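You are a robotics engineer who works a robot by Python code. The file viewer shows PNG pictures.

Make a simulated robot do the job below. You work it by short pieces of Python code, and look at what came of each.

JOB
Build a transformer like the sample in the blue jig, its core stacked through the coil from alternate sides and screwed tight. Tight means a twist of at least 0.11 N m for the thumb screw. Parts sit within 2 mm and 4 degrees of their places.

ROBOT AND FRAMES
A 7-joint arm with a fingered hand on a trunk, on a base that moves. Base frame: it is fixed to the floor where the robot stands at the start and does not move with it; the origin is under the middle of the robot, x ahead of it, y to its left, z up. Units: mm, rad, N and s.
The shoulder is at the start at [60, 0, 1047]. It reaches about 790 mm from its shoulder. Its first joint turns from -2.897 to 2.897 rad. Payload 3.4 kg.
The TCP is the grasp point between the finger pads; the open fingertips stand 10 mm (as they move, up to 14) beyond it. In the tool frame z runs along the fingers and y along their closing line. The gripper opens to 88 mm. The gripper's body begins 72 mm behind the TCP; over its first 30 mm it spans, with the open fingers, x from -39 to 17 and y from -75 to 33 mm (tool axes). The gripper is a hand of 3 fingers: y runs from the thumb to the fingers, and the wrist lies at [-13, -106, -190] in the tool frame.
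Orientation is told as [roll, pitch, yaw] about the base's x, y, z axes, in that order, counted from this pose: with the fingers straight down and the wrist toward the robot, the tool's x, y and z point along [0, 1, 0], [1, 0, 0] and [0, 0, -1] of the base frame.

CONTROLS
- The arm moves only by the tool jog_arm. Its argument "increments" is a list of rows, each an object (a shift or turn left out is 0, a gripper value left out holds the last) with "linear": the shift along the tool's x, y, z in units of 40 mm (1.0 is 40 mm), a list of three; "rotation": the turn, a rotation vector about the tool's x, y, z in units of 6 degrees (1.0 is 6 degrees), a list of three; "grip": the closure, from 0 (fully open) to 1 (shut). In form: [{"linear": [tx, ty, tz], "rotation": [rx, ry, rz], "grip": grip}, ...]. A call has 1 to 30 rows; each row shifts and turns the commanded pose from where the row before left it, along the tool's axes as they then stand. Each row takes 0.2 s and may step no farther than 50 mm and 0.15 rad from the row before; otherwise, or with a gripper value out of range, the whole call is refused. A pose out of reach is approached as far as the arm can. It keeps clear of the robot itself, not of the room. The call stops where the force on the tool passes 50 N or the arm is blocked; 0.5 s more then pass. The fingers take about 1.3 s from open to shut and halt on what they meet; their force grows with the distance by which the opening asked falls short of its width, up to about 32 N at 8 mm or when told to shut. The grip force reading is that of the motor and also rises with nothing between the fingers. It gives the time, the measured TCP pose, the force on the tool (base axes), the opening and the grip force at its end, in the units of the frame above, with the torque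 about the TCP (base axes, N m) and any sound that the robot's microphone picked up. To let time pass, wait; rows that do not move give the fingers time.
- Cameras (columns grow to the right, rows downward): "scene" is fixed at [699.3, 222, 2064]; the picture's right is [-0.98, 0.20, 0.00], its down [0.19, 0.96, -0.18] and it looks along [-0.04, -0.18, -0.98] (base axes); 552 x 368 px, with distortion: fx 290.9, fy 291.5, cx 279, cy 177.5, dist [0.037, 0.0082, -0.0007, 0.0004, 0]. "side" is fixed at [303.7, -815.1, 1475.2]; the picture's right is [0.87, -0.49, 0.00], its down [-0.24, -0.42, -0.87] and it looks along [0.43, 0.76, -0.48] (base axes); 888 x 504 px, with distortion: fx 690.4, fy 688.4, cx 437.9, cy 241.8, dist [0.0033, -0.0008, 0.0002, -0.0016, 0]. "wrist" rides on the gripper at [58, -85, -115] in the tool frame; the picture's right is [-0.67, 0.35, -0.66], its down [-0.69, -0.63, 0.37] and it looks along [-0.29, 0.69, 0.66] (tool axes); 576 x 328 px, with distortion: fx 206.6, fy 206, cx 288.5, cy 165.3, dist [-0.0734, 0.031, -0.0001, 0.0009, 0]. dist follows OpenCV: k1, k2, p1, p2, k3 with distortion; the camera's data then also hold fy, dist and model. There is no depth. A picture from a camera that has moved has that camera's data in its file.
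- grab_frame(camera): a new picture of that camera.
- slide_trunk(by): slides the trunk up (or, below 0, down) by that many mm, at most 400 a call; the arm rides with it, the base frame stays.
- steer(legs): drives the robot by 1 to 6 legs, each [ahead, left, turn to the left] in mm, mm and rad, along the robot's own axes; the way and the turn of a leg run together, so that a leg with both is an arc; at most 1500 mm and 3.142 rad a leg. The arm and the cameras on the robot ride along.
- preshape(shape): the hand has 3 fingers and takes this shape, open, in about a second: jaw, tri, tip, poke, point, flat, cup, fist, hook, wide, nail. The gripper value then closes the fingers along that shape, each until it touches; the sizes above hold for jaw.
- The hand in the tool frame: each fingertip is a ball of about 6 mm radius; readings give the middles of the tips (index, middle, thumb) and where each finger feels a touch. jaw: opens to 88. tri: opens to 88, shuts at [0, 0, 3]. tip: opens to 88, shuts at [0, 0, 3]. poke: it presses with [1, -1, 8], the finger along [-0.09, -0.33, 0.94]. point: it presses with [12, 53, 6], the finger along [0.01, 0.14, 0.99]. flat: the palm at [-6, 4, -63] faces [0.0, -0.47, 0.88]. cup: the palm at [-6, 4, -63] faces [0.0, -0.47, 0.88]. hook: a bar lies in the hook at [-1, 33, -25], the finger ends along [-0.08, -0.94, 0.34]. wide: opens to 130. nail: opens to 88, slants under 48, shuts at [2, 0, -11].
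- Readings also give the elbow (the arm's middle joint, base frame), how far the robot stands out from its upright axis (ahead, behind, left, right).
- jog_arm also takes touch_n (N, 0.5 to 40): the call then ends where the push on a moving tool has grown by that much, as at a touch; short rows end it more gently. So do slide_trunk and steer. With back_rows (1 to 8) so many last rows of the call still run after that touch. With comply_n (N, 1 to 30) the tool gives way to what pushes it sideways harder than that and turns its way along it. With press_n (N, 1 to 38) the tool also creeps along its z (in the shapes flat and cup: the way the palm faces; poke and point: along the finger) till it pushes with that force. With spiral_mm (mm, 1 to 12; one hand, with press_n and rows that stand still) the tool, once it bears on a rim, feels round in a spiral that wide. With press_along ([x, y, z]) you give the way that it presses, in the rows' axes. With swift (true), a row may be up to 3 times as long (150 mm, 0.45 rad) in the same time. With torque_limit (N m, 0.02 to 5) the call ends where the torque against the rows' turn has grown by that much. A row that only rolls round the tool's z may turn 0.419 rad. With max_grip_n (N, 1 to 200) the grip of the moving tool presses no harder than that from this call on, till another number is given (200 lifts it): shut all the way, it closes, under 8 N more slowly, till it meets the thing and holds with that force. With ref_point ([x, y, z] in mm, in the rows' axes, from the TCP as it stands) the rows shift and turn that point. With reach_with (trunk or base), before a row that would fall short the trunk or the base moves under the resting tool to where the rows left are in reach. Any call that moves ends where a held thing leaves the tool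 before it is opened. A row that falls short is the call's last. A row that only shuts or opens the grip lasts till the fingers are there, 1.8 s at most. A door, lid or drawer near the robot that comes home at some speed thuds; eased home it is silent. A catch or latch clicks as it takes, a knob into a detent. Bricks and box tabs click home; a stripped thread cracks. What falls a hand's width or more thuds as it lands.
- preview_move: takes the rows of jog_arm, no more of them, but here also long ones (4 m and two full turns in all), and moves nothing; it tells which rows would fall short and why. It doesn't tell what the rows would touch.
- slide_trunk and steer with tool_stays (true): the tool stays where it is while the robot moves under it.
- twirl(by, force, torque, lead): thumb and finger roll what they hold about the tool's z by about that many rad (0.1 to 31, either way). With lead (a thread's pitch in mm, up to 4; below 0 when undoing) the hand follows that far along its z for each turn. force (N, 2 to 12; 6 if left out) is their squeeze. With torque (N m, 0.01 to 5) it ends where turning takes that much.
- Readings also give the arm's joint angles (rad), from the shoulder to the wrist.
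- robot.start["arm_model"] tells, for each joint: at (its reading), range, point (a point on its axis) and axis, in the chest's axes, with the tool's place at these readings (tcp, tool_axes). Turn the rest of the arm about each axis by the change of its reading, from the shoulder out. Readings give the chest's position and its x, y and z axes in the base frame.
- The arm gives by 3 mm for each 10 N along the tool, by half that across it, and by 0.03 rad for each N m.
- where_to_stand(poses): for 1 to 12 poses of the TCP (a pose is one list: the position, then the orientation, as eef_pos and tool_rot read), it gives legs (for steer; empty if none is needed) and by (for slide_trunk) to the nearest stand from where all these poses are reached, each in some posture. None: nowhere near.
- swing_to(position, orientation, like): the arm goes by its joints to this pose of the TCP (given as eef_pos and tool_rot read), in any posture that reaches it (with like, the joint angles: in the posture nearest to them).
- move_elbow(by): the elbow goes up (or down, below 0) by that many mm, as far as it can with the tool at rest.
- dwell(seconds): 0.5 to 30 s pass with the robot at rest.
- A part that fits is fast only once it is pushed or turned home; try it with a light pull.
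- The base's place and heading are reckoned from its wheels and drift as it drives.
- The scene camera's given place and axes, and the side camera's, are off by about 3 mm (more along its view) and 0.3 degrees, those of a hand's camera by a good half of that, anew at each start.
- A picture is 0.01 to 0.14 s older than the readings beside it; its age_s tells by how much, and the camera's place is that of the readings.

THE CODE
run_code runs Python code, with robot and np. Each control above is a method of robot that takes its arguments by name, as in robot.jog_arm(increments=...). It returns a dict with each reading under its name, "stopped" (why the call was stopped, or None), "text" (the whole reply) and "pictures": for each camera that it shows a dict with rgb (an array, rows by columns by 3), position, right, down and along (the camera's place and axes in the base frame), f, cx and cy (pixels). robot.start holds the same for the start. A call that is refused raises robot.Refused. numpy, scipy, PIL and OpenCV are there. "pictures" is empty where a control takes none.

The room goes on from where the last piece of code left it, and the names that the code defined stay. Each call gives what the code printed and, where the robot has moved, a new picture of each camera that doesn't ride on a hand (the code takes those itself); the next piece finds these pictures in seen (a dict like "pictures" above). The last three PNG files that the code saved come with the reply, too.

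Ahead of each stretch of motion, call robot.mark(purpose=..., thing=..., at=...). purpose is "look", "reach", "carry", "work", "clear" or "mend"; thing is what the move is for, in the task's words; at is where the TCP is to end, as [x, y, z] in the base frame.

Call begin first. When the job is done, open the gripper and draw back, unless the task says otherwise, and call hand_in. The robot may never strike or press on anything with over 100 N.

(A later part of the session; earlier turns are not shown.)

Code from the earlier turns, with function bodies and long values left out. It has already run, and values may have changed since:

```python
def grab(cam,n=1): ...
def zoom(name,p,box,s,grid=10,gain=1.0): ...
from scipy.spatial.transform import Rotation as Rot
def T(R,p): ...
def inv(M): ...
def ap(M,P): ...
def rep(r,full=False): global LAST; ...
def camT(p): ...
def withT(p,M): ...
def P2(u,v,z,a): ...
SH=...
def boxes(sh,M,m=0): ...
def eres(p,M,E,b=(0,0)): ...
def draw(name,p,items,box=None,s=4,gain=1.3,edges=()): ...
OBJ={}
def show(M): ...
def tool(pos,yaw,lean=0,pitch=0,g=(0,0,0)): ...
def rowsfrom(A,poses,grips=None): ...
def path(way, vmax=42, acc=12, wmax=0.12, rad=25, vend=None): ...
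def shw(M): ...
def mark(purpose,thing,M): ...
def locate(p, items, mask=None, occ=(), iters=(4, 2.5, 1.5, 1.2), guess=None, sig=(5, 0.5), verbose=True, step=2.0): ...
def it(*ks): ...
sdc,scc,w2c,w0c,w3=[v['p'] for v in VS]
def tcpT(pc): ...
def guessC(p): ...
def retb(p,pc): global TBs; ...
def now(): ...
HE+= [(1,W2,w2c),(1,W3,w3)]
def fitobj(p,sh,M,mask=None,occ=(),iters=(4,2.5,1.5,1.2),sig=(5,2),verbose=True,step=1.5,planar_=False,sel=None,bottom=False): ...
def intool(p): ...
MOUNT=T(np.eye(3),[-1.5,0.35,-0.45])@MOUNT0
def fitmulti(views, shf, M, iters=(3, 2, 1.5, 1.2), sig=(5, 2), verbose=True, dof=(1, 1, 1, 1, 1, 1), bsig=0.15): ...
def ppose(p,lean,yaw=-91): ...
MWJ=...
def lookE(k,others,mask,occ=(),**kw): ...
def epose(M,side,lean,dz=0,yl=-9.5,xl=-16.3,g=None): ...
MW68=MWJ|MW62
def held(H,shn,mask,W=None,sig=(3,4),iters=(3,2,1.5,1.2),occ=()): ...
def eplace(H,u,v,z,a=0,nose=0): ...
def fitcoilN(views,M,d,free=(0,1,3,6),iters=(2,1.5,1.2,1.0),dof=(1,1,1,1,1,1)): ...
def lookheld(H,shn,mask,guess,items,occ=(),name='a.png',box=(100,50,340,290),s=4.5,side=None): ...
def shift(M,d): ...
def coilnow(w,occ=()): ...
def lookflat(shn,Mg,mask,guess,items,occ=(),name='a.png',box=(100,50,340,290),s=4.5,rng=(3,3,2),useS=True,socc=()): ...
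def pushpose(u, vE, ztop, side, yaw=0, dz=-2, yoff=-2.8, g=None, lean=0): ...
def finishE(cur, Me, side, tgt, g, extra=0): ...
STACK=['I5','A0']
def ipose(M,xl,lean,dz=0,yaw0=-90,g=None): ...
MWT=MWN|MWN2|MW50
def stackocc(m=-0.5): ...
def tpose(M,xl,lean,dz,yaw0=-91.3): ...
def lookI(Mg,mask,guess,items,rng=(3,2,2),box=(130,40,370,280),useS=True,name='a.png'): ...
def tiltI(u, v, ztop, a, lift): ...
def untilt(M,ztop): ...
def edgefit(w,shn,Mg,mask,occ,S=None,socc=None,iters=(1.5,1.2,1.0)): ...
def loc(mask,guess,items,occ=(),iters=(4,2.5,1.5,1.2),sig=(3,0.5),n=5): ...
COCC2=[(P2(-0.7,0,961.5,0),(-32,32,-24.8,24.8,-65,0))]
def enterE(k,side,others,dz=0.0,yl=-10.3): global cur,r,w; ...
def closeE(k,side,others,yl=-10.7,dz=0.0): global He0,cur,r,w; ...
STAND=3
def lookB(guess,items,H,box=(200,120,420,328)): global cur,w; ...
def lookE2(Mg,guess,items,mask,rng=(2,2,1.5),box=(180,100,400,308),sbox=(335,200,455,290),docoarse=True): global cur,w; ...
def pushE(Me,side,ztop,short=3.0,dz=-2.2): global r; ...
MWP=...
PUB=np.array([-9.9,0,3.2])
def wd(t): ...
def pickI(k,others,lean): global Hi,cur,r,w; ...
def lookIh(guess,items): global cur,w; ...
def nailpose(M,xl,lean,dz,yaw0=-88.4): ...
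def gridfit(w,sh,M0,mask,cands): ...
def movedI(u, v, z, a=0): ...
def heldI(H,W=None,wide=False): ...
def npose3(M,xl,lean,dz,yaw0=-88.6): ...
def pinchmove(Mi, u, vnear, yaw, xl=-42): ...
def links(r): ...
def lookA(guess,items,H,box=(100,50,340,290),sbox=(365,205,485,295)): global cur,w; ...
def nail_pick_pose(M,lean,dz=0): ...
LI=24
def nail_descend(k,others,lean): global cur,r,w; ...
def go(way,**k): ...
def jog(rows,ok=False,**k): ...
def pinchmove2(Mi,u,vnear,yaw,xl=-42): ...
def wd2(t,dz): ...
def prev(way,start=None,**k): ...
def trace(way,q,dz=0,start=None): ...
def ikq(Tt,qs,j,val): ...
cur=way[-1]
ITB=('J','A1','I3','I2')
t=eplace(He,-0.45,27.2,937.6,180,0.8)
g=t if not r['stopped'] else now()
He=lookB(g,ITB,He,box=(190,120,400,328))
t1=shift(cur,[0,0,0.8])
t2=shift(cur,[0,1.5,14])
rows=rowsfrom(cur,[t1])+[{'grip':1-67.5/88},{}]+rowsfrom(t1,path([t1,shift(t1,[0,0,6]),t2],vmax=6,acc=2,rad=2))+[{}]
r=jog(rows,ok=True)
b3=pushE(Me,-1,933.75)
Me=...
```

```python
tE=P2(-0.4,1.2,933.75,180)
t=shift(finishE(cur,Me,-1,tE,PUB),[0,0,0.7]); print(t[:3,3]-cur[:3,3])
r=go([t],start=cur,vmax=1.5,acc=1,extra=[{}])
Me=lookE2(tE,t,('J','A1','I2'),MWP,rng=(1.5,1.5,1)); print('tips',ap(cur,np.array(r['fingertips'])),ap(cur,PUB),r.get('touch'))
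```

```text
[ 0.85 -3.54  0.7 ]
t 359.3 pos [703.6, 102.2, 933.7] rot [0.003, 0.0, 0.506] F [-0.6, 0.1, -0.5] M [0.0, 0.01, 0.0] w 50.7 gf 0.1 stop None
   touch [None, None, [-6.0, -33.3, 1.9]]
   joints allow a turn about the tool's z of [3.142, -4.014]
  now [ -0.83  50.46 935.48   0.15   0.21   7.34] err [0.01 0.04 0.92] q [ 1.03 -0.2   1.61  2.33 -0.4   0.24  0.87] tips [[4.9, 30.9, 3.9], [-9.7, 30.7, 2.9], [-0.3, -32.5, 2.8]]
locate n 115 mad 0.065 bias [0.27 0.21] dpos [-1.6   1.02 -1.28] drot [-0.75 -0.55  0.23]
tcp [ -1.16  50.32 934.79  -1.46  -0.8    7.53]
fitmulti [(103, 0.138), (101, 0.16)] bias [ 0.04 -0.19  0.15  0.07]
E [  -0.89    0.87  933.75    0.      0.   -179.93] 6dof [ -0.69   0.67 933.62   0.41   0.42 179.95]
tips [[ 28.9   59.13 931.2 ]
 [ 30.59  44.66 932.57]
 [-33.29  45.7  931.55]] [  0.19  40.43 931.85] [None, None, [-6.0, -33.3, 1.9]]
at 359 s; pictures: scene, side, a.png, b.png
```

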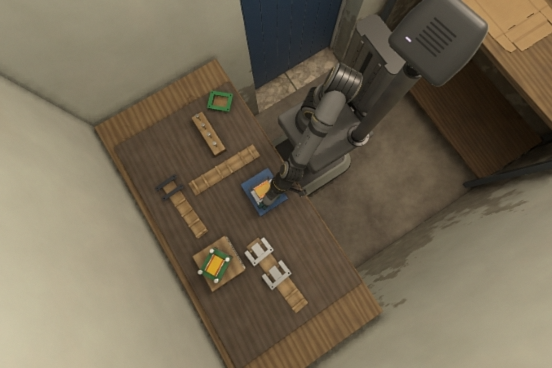

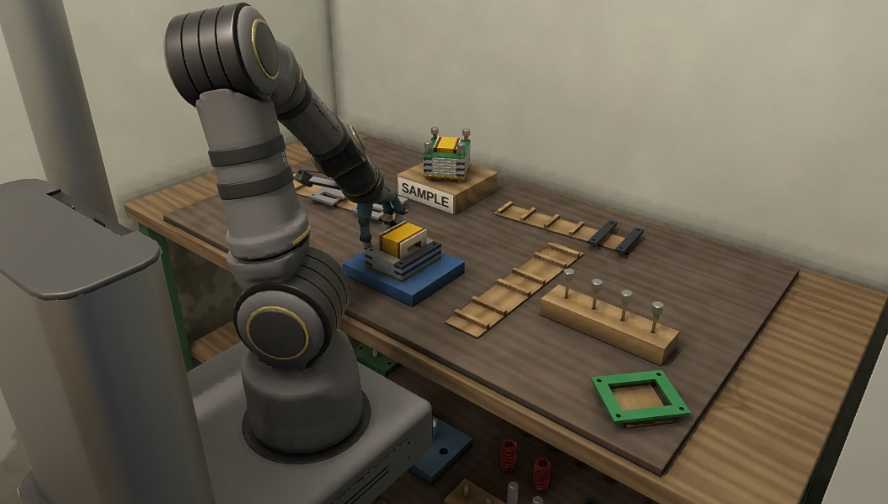

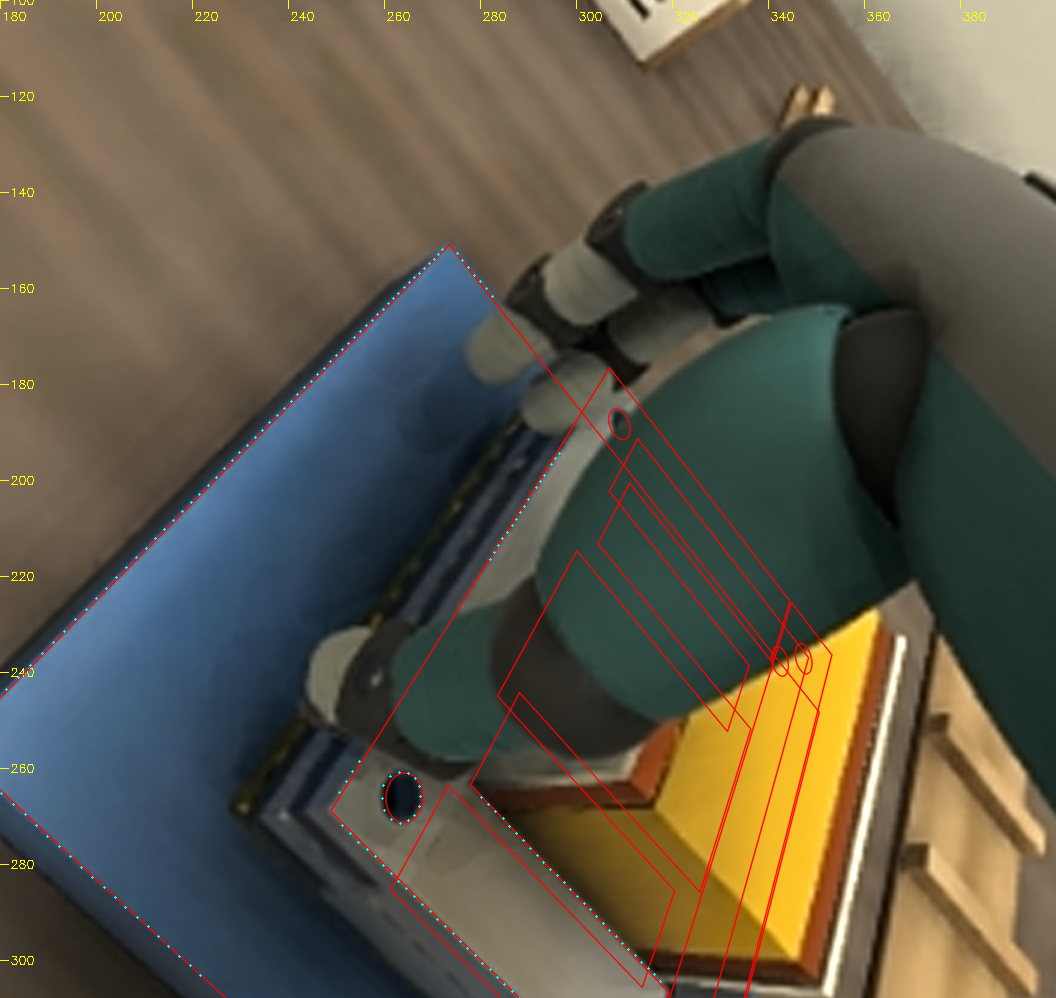

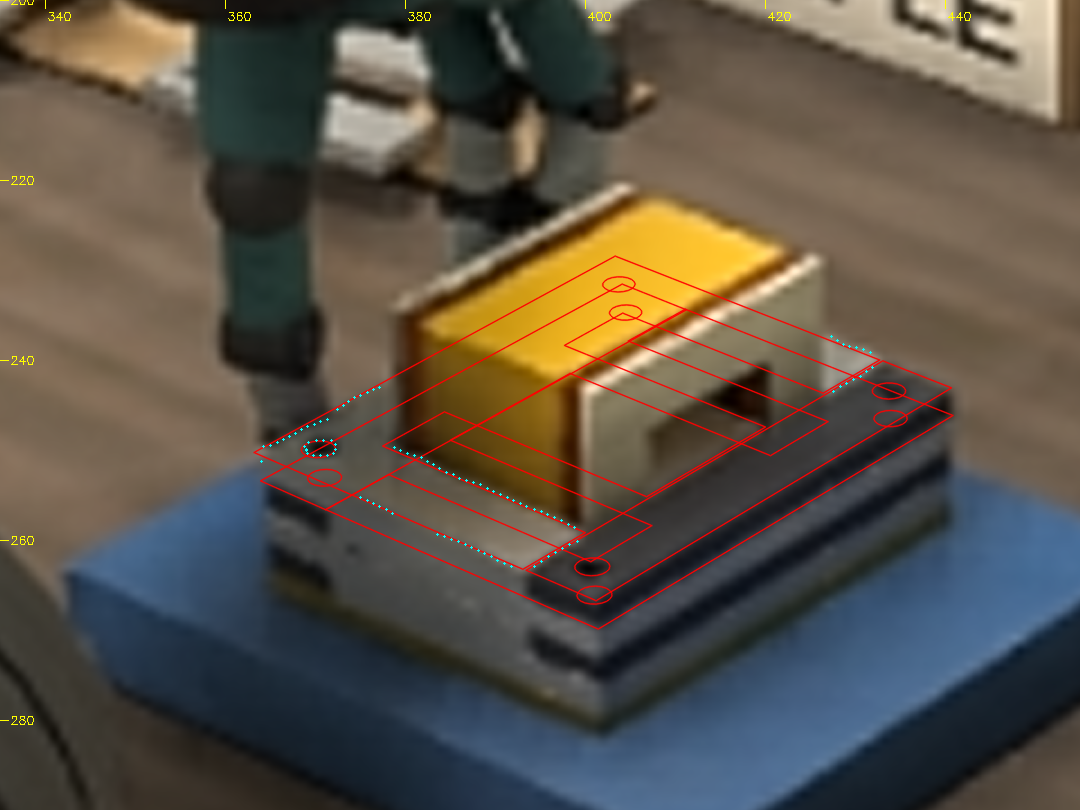

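```python
HE.pop(); HE.pop(); retb(HE[-1][1],HE[-1][2])
W=grab('wrist',10); g=guessC(W); print('guess',shw(g@inv(MOUNT)))
w,Es=locate(W,it('J'),MWP,occ=COCC2+stackocc()+boxes(SH['E'],Me,2),guess=g,sig=(2,0.08),iters=(3,2,1.5,1.2)); c=tcpT(w); print(shw(c))
Mw,Ew=fitmulti([(w,MWP,COCC2,1,None)],SH['E'],Me,iters=(1.6,1.2,1.0),dof=(1,1,0,0,0,1)); print('wrist',show(Mw))
S=withT(grab('side',12),camT(sdc))
Ms,E2=fitmulti([(S,None,COCC2,1,None)],SH['E'],Me,iters=(1.2,1.0),dof=(1,1,0,0,0,1)); print('side',show(Ms))
Mi2,E3=fitmulti([(S,None,COCC2,1,None)],SH['I'],OBJ['I2'][1],iters=(1.2,1.0),dof=(1,1,0,0,0,1)); print('side I2',show(Mi2))
draw('a.png',w,it('J')+[(SH['E'],Mw)],(180,140,380,328),5.5,edges=Es+Ew)
zoom('b.png',S,(355,225,445,290),13,gain=1.8)
```

```text
guess [ -0.85  49.91 935.19   0.15   0.21   7.24]
locate n 97 mad 0.046 bias [-0.01  0.  ] dpos [-0.14 -0.61  0.29] drot [ 0.06 -0.05  0.04]
[ -0.87  49.48 935.51   0.2    0.16   7.28]
fitmulti [(93, 0.094)] bias [-0.1  -0.05]
wrist [ -0.74  -0.12 933.75   0.     0.   179.56]
fitmulti [(86, 0.106)] bias [0.06 0.1 ]
side [ -0.54   0.04 933.75   0.     0.   179.89]
fitmulti [(117, 0.068)] bias [0.04 0.12]
side I2 [ -1.26 -32.12 933.7    0.     0.   179.75]
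at 359 s; pictures: a.png, b.png
```

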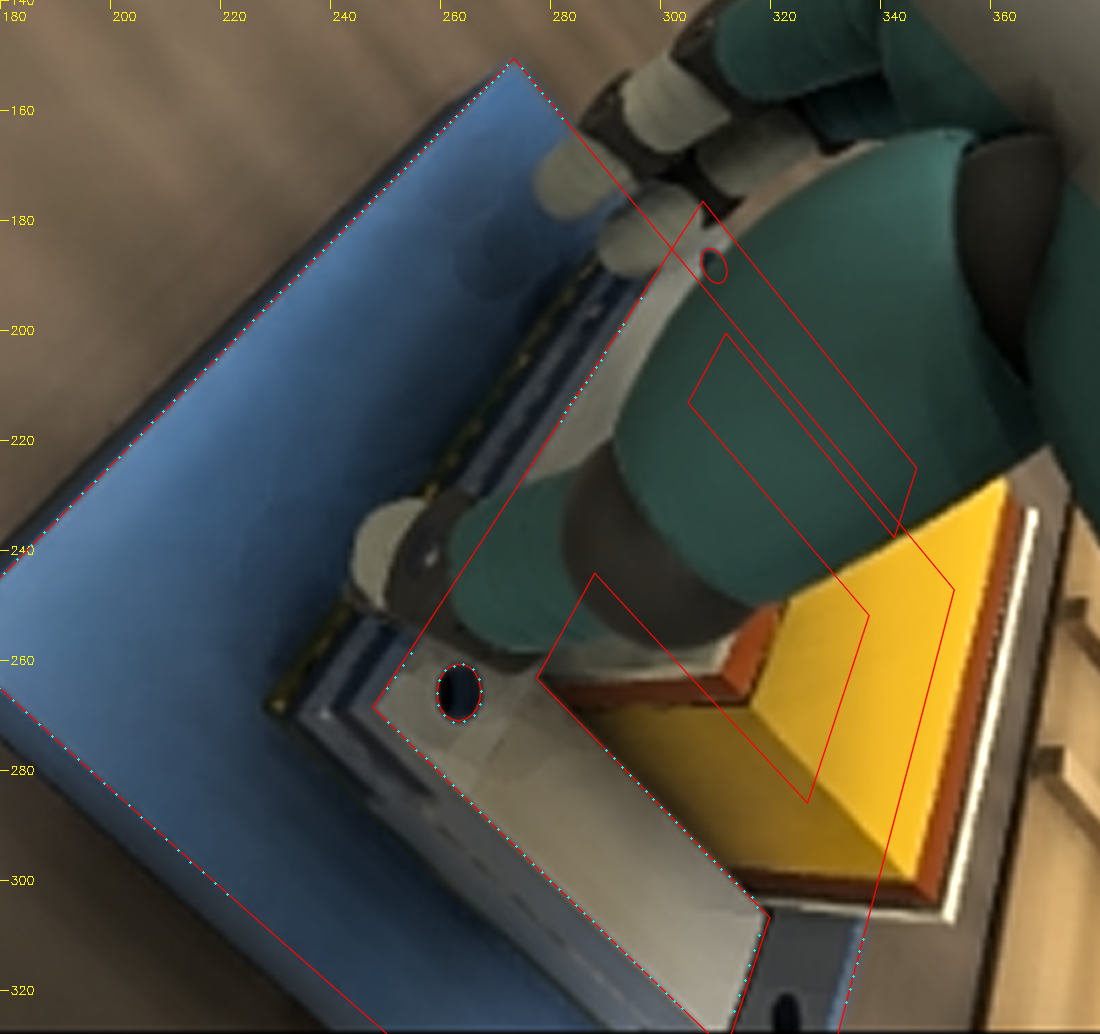

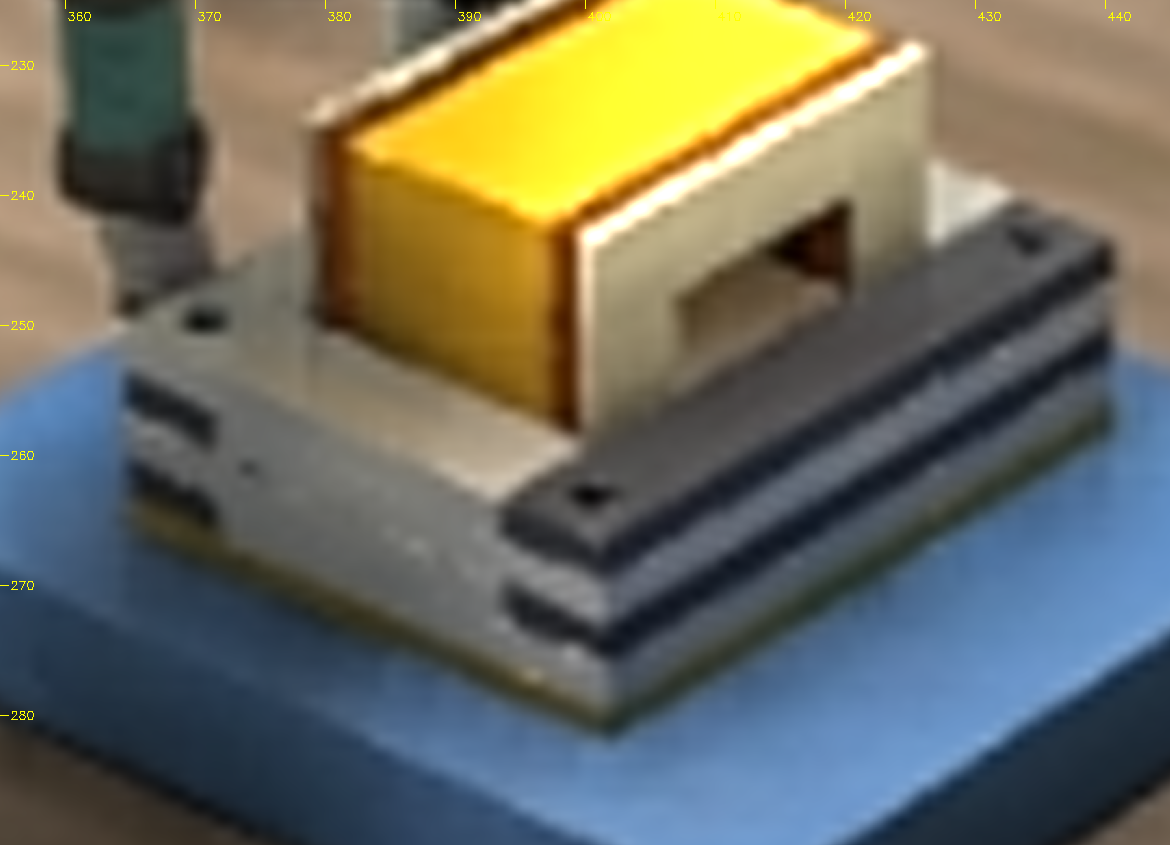

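```python
cur=retb(W,w); HE.append((STAND,W,w))
OBJ['A2']=('E',P2(-0.65,-0.05,933.75,179.8)); OBJ['I2']=('I',P2(-0.8,-32.0,933.7,179.9)); STACK.append('A2')
mark('clear','E plate',shift(cur,[0,8,8]))
t=shift(cur,[0,7,5]); r=jog(rowsfrom(cur,path([cur,t],vmax=6,acc=3)),ok=True)
if r['stopped']: print(r['text']); t=now()
cur=t
hv=nail_pick_pose(OBJ['I1'][1],24,30); mark('reach','I plate',nail_pick_pose(OBJ['I1'][1],24))
way=[tool([30,62,975],0,0),tool([120,10,985],-25,8),shift(hv,[-25,18,18]),hv]
ps=path([cur]+way,vmax=40,acc=10,vend=6); rows=rowsfrom(cur,ps)
pv=robot.preview_move(increments=rows); print(len(rows),pv['text'],[k for k in pv])
```

```text
t 360.3 pos [702.1, 109.8, 939.3] rot [0.003, 0.0, 0.506] F [0.9, 0.2, 0.0] M [0.01, 0.0, 0.0] w 50.7 gf 0.1 stop None
   joints allow a turn about the tool's z of [3.142, -4.014]
20 every row is in reach
fingertips at the last pose, as now bent (base frame): [[1108.0, -37.0, 922.0], [1096.0, -43.0, 917.0], [1075.0, 17.0, 921.0]] ['stopped', 'text', 'every row is in reach', 'fingertips at the last pose, as now bent (base frame)', 'pictures']
at 360 s; pictures: scene, side
```

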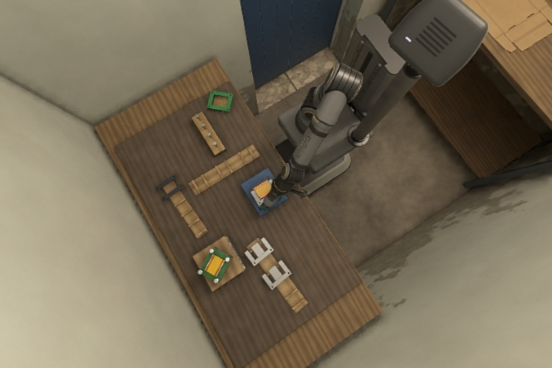

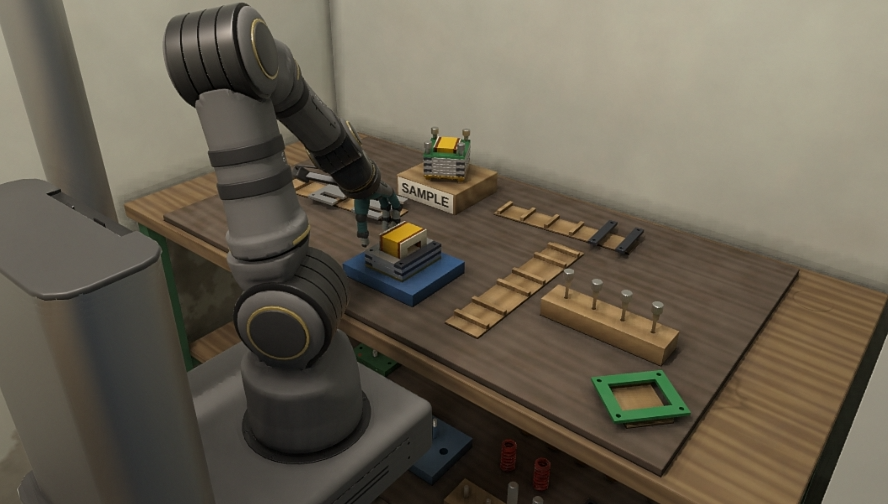

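```python
r=jog(rows); print(r['joint angles'])
r=robot.preshape(shape='nail'); rep(r)
w,cur=lookE('I1',('I0',),MWJ|MWT,box=(170,70,370,270),s=5)
```

```text
t 364.6 pos [1088.9, -13.4, 924.6] rot [0.42, -0.002, -1.102] F [0.3, -0.1, -0.5] M [0.02, 0.02, 0.01] w 50.7 gf 0.1 stop None
   joints allow a turn about the tool's z of [0.175, -0.873]
[2.672, -1.283, 2.058, 0.824, 0.412, 0.925, 1.623]
t 365.5 pos [1088.7, -13.0, 924.4] rot [0.421, -0.002, -1.1] F [0.6, 0.7, -0.1] M [0.02, -0.04, 0.02] w 78.6 gf 0.1 stop None
locate n 100 mad 0.079 bias [-0.08  0.09] dpos [0.28 1.07 0.  ] drot [0.06 0.14 0.16]
fit n 53 mad 0.037 bias [-0.07  0.02] sd [   0.13    0.12 1000.    570.    570.      0.27]
I1 moved [ 0.01  0.02  0.    0.    0.   -0.06] tcp [ 313.34 -199.03  924.51   23.96    0.13  -84.59]
at 366 s; pictures: scene, side, a.png
```

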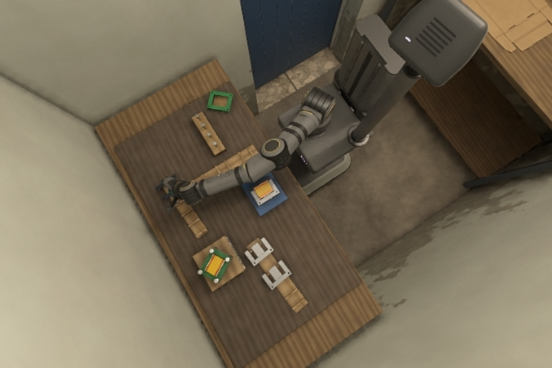

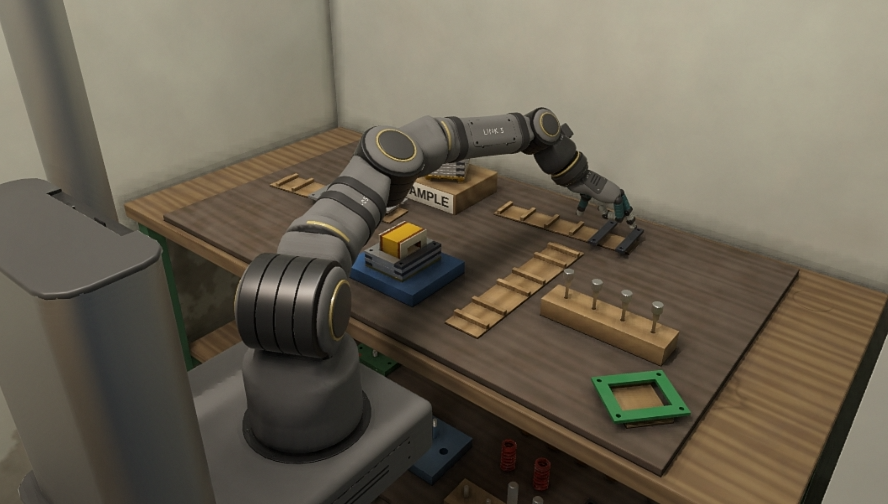

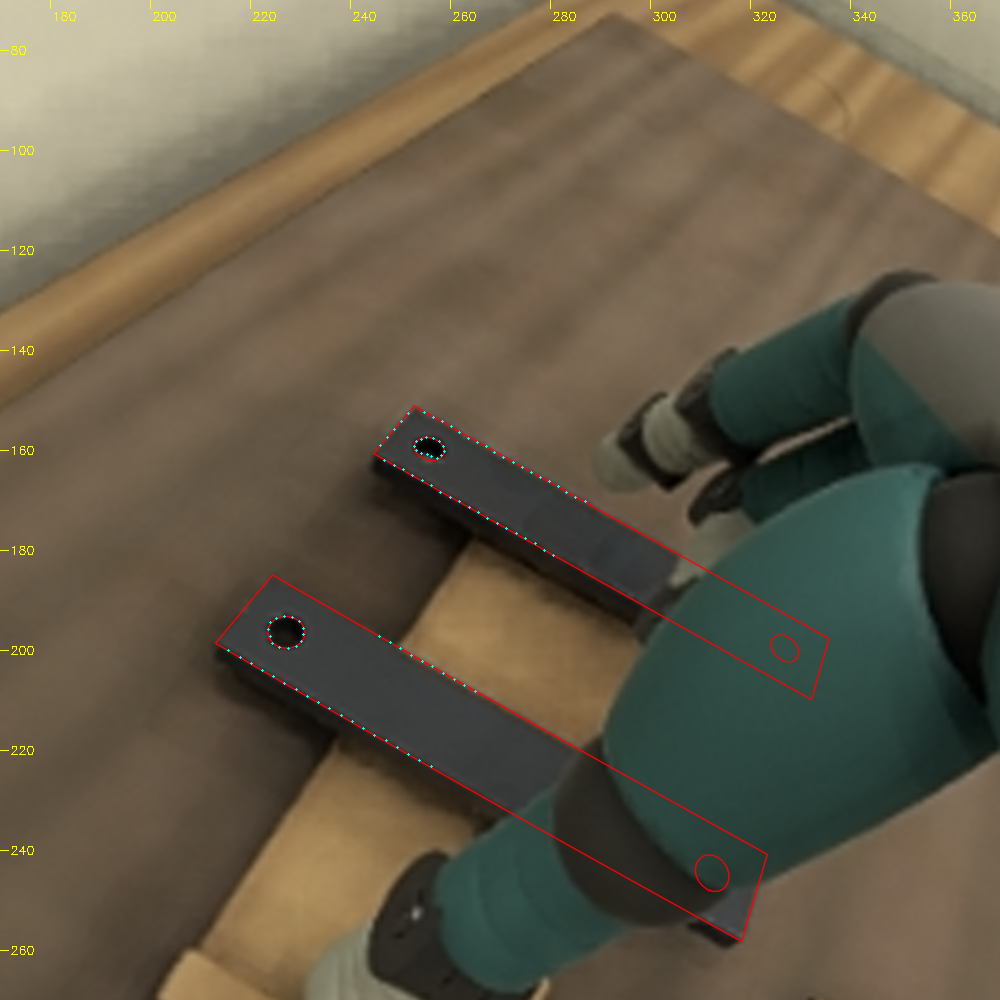

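```python
def nail_pick_pose(M,lean,dz=0): return tool(ap(M,[0.9,0,-2.4+dz]),show(M)[5]-89.0,lean,0,np.array([-0.5,-2.3,-4.9]))
gp=nail_descend('I1',('I0',),LI)
D=inv(OBJ['I1'][1])@cur; print(ap(D,np.array(r['fingertips'])))
```

```text
t 369.4 pos [1090.3, -10.9, 893.2] rot [0.421, -0.002, -1.108] F [-0.5, 0.0, 0.2] M [-0.02, -0.01, -0.03] w 24.9 gf 0.0 stop None
   joints allow a turn about the tool's z of [0.175, -0.873]
locate n 93 mad 0.089 bias [-0.05  0.07] dpos [-0.69 -0.01 -0.31] drot [ 0.01 -0.11  0.06]
fit n 57 mad 0.063 bias [-0.07  0.01] sd [   0.11    0.11 1000.    570.    570.      0.24]
I1 moved [ 0.02 -0.03  0.    0.    0.    0.07] tcp [ 315.24 -198.7   894.09   24.19   -0.01  -84.91]
corr [-0.21 -0.24 -0.27]
[[  0.81 -20.37   4.29]
 [-18.77  -0.22  27.29]
 [ -0.99  17.31   4.02]]
at 369 s; pictures: scene, side, a.png
```

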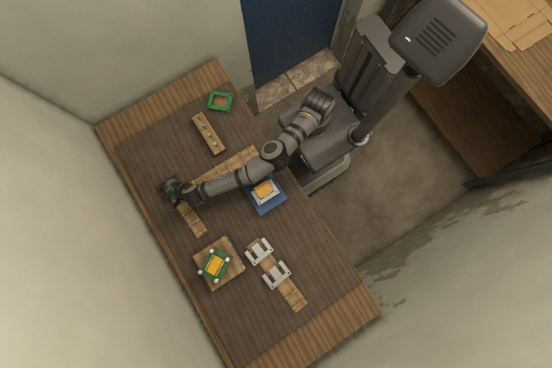

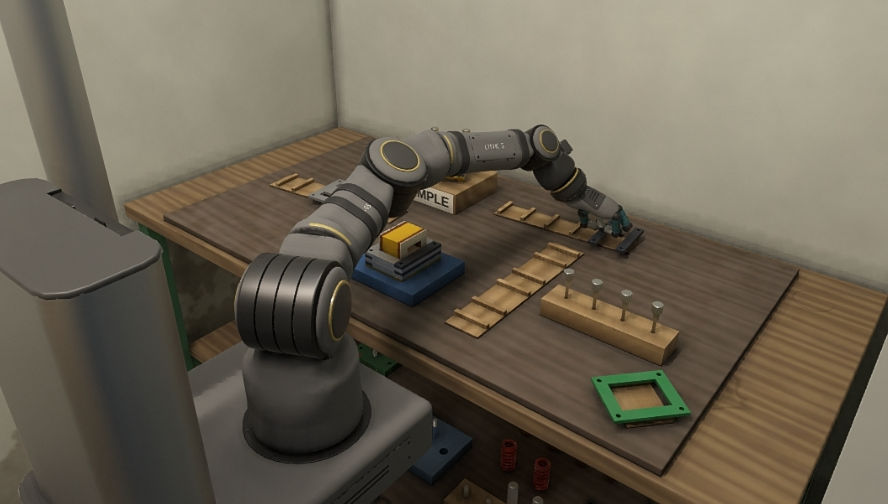

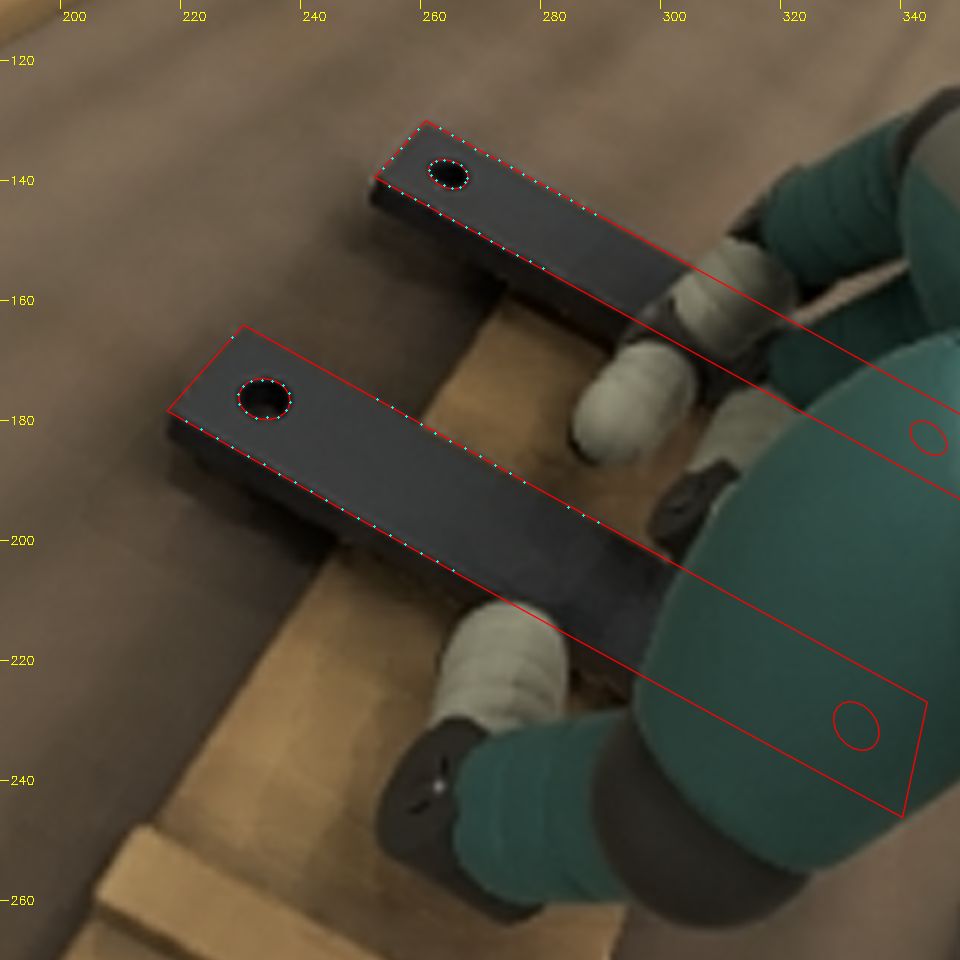

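```python
gp=shift(gp,[0,0,-0.6])
r=robot.jog_arm(increments=rowsfrom(cur,[gp])+[{},{'grip':1},{},{},{}],max_grip_n=6); rep(r); cur=gp
Hi0=inv(cur)@OBJ['I1'][1]
Hi,E,W=heldI(Hi0)
if r.get('touch') and r['touch'][0] is not None and r['touch'][2] is not None:
    mark('carry','I plate',P2(-40,33,936,0))
    up=shift(cur,[0,0,10])
    r=go([up],start=cur,vmax=5,acc=2,extra=[{}]); cur=up
    Hi,E,W=heldI(Hi,wide=True)
print(show(cur@Hi))
draw('a.png',intool(W),[(SH['I'],Hi)],(190,110,350,270),6,edges=E)
MIc=cur@Hi; CIc=cur
```

```text
t 371.8 pos [1090.1, -11.6, 893.5] rot [0.422, -0.003, -1.1] F [-0.6, -0.2, 2.3] M [-0.01, 0.0, 0.01] w 10.2 gf 6.1 stop None
   mean force [-0.27, 0.4, 0.89]
   touch [[-0.1, 4.9, -5.4], None, [-1.3, -11.0, -5.3]]
   joints allow a turn about the tool's z of [0.175, -0.873]
fitmulti [(62, 0.057)] bias [-0.01  0.06]
slip [ 0.79  0.37 -1.35  0.23  0.25  0.18] H [  0.08  -2.67  -6.45 179.87 -24.24   0.9 ]
t 373.1 pos [1091.4, -12.3, 903.0] rot [0.421, -0.002, -1.102] F [0.7, 0.4, -0.6] M [0.02, -0.02, 0.01] w 9.7 gf 5.5 stop None
   touch [[-0.2, 5.8, -6.6], None, [-1.1, -10.6, -5.2]]
   joints allow a turn about the tool's z of [0.175, -0.873]
  now [ 314.57 -198.27  903.37   24.13    0.06  -84.49] err [-0.45  0.67  0.15] q [ 2.68 -1.33  2.06  0.81  0.43  0.9   1.65] tips [[3.0, 8.8, -10.3], [-7.1, -1.5, -49.7], [2.6, -14.8, -11.6]]
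fitmulti [(59, 0.069)] bias [0.02 0.06]
slip [ 0.21 -0.49 -0.8   0.01  1.17  1.16] H [  -0.07   -2.18   -5.64 -179.6   -25.41   -0.39]
[ 312.48 -196.98  908.34    0.25    1.41    5.69]
at 373 s; pictures: scene, side, a.png
```

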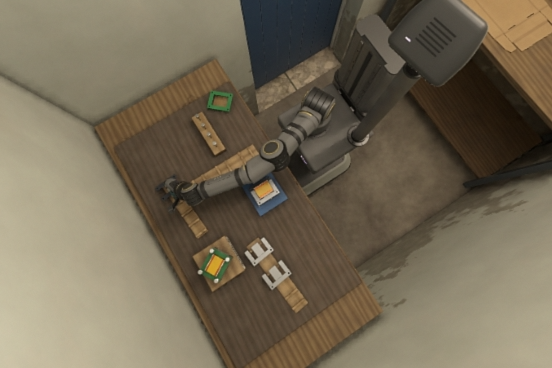

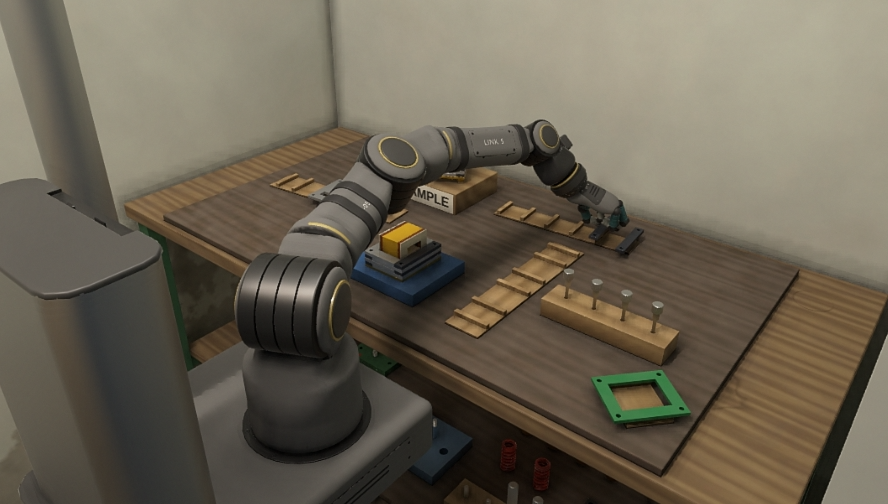

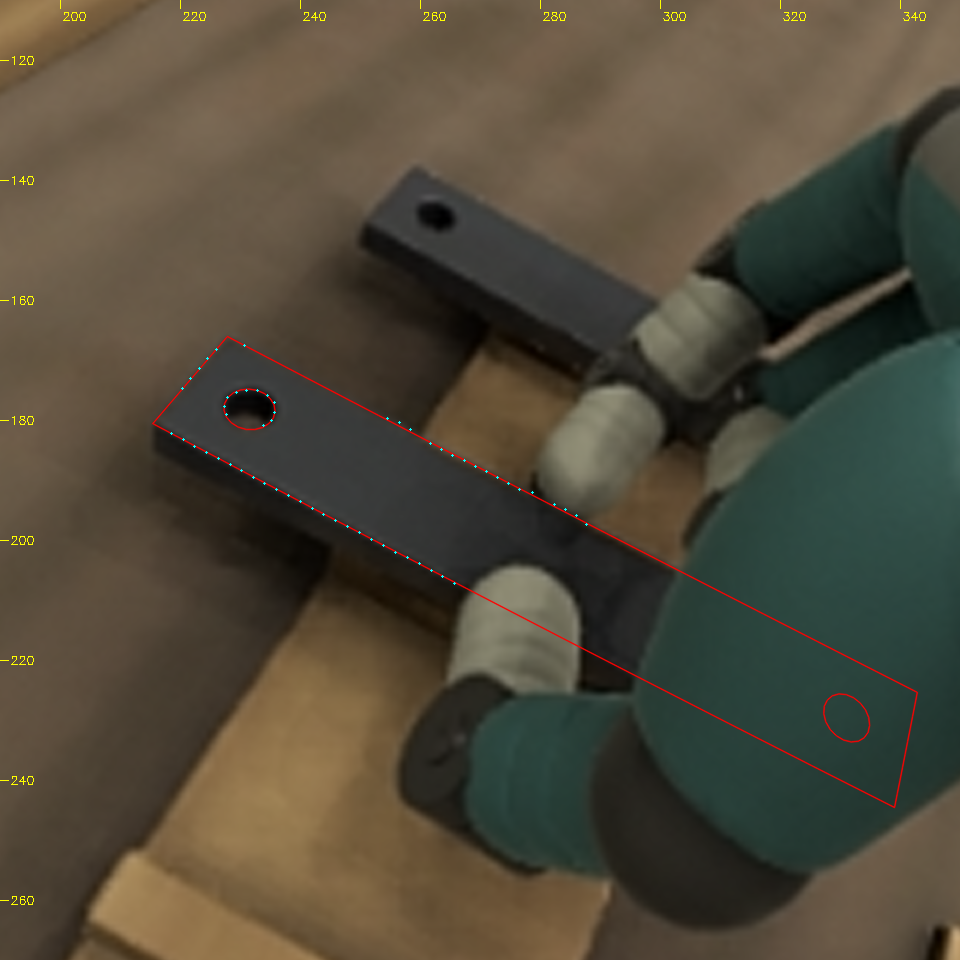

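```python
way=[movedI(*p) for p in [(296,-186,920,5),(160,-20,945,2),(90,72,951,1),(-38,74,951,1),(-41,42,950,1)]]
ps=path([cur]+way,vmax=27,acc=4.5,vend=3.2,rad=22); rows=rowsfrom(cur,ps); print(len(rows))
pv=robot.preview_move(increments=rows[:30])['text']; print(pv)
if len(rows)<=30 and pv.startswith('every'):
    r=jog(rows); cur=way[-1]; print(r['joint angles'])
    W=grab('wrist',6)
    Hi,E,W=heldI(Hi,W,wide=True)
    w,Es=locate(W,it('J','A2','I2'),MWT,occ=COCC2+stackocc()+boxes(SH['I'],cur@Hi,2),guess=guessC(W),sig=(3,0.3),iters=(5,3,2,1.5,1.2)); c=tcpT(w); print('tcp',shw(c),'cmd',shw(cur),'now',shw(now())); print('I',show(c@Hi))
    draw('a.png',w,it('J','A2','I2')+[(SH['I'],c@Hi)],(130,60,400,328),4,edges=Es+E)
```

```text
26
every row is in reach
fingertips at the last pose, as now bent (base frame): [[675.0, 72.0, 955.0], [648.0, 72.0, 986.0], [665.0, 93.0, 955.0]]
t 379.2 pos [672.7, 80.1, 943.2] rot [0.418, 0.0, -1.186] F [-1.3, -0.6, 0.0] M [0.0, -0.02, 0.0] w 9.4 gf 5.7 stop None
   touch [[-0.5, 4.9, -5.2], None, [-2.2, -10.8, -4.7]]
   joints allow a turn about the tool's z of [1.745, 0.0]
[1.196, -0.555, 1.997, 2.047, -0.236, 1.107, 2.637]
fitmulti [(68, 0.153)] bias [ 0.04 -0.03]
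slip [ 0.2   0.24  0.13 -3.81  2.85 -0.4 ] H [  0.17  -2.42  -5.67 176.41 -28.26   0.04]
locate n 144 mad 0.072 bias [ 0.   -0.03] dpos [-0.91  2.35 -0.83] drot [-0.35 -0.47  0.01]
tcp [-39.77  39.41 944.34  24.29  -0.21 -89.26] cmd [-38.62  39.84 944.88  24.     0.   -89.35] now [-39.93  37.84 944.68  23.82   0.14 -89.27]
I [-41.97  41.82 949.57  -3.78   3.98   0.69]
at 379 s; pictures: scene, side, a.png
```

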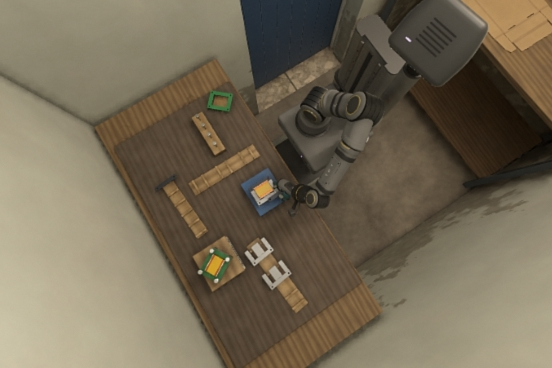

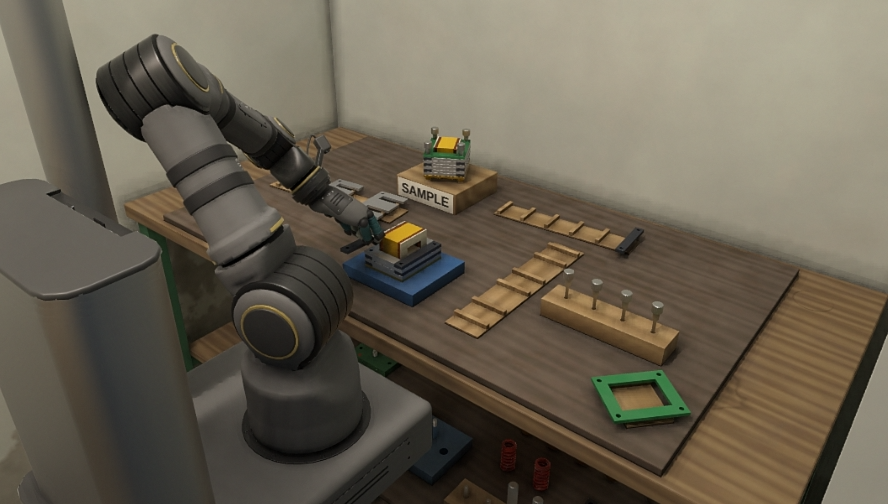

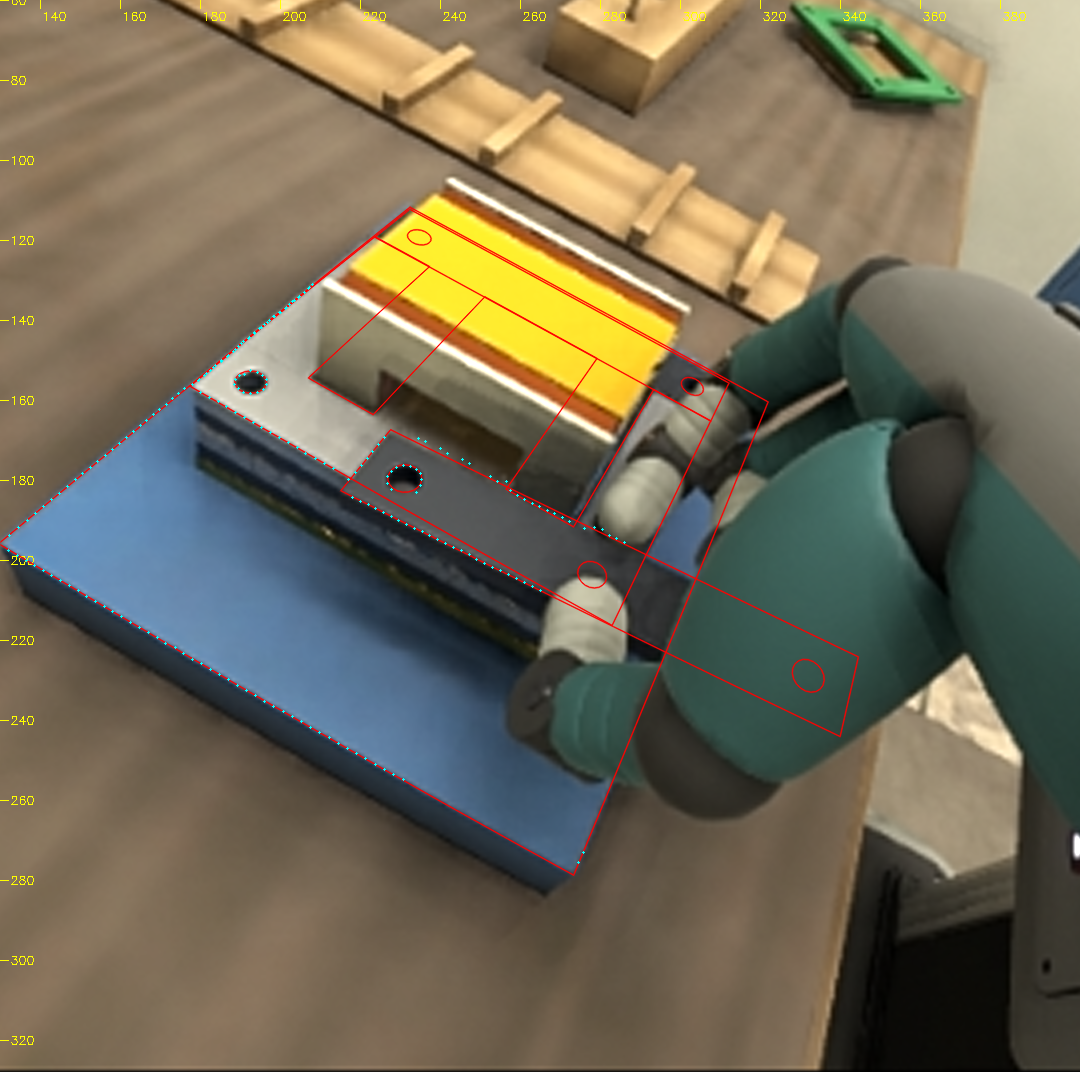

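```python
W=grab('wrist',8)
w,Es=locate(W,it('J','A2','I2','G'),MWT,occ=COCC2+stackocc()+boxes(SH['I'],c@Hi,2),guess=c@MOUNT,sig=(2,0.3),iters=(2,1.5,1.2)); cur=retb(W,w); HE.append((STAND,W,w)); print('tcp',shw(cur))
S=withT(grab('side',8),camT(sdc))
best=[]
for dz in (-0.8,-1.5,-2.2):
    M0=cur@Hi@T(Rot.from_euler('x',3,degrees=True).as_matrix(),[0,-0.3,dz])
    M,E=fitmulti([(w,MWT,(),1,None)],SH['I'],M0,iters=(1.2,1,1),sig=(1.5,3)); print(show(M),show(inv(cur)@M)); best.append((np.median(np.abs(eres(w,M,E[0],[0,0]))),M,E))
best.sort(key=lambda x:x[0]); M,E=best[0][1:]
draw('a.png',w,[(SH['I'],M)],(200,150,310,230),9,edges=E)
draw('b.png',S,[(SH['I'],M)],(330,215,420,280),11)
Ma,Ea=fitobj(w,SH['E'],OBJ['A2'][1],MWT,occ=COCC2+boxes(SH['I'],M,2),planar_=True,iters=(1.5,1.2)); print('A2',show(Ma))
```

```text
locate n 485 mad 0.171 bias [ 0.02 -0.06] dpos [ 0.73 -0.26  0.77] drot [ 0.23  0.14 -0.23]
tcp [-39.69  39.67 944.78  24.15   0.02 -89.49]
fitmulti [(69, 0.098)] bias [-0.01 -0.06]
[-41.95  41.74 949.38  -0.15   3.21   1.49] [  -0.16   -2.09   -5.11 -179.72  -27.35   -1.1 ]
fitmulti [(65, 0.059)] bias [-0.01 -0.06]
[-41.94  41.53 948.76   0.02   2.48   1.63] [  -0.41   -1.88   -4.55 -179.49  -26.63   -1.25]
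fitmulti [(65, 0.054)] bias [-0.   -0.07]
[-41.86  41.28 948.38  -0.08   2.42   1.69] [  -0.49   -1.63   -4.17 -179.56  -26.56   -1.31]
fit n 75 mad 0.064 bias [ 0.   -0.01] sd [   0.09    0.11 1000.    570.    570.      0.14]
A2 [ -0.5   -0.28 933.75   0.     0.   179.96]
at 379 s; pictures: a.png, b.png
```

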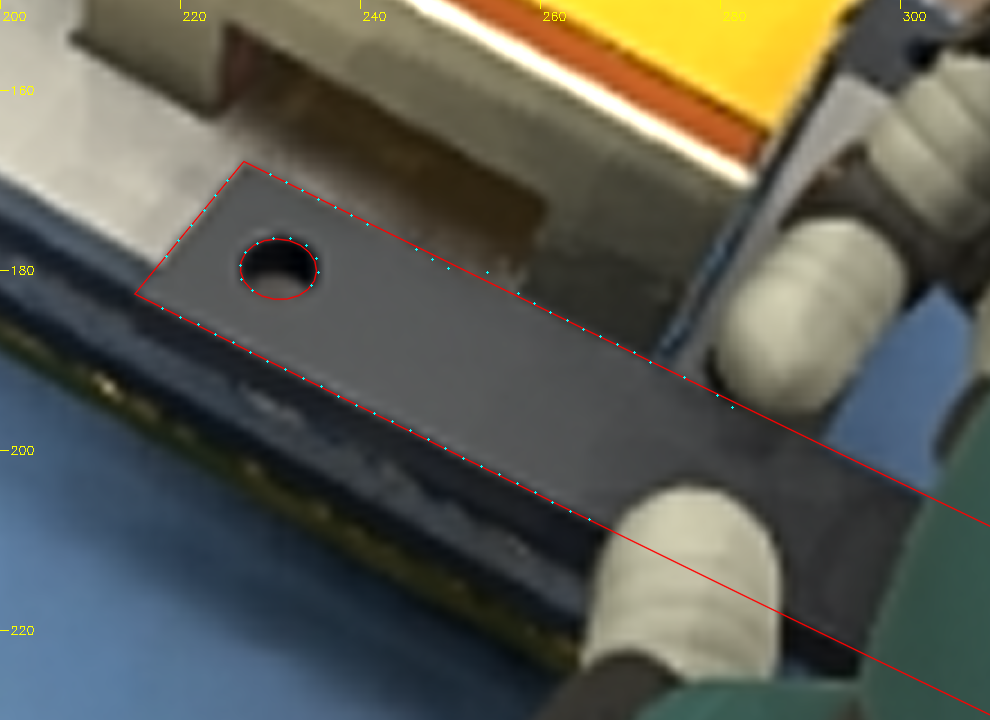

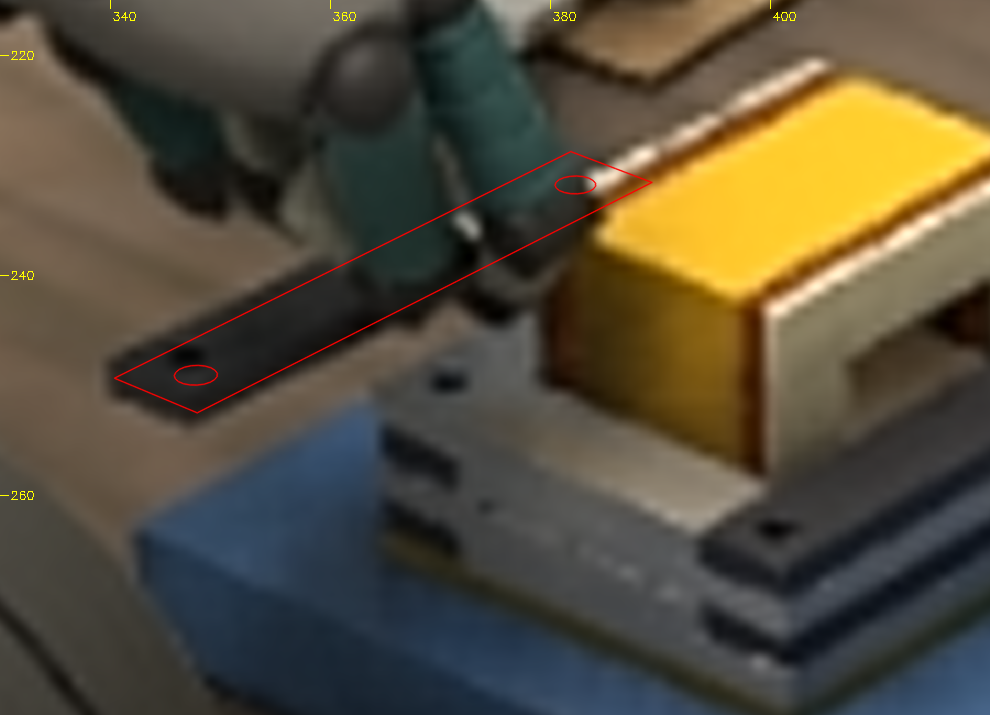

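```python
M0=M@T(Rot.from_euler('yz',[1.3,-0.7],degrees=True).as_matrix(),[0,0.4,1.0])
MS=np.zeros((504,888),bool); MS[:,360:]=True
M,E=fitmulti([(w,MWT,(),1,None),(S,MS,(),1,None)],SH['I'],M0,iters=(1.6,1.2,1,1),sig=(1.5,3)); print(show(M),show(inv(cur)@M))
draw('a.png',w,[(SH['I'],M)],(200,150,310,230),9,edges=E[:1])
draw('b.png',S,[(SH['I'],M)],(330,215,420,280),11,edges=E[1:])
```

```text
fitmulti [(69, 0.095), (46, 0.061)] bias [-0.07 -0.03 -0.06  0.05]
[-42.31  42.59 950.73   0.06   3.29   1.47] [   0.07   -2.94   -6.5  -179.52  -27.44   -1.08]
at 379 s; pictures: a.png, b.png
```

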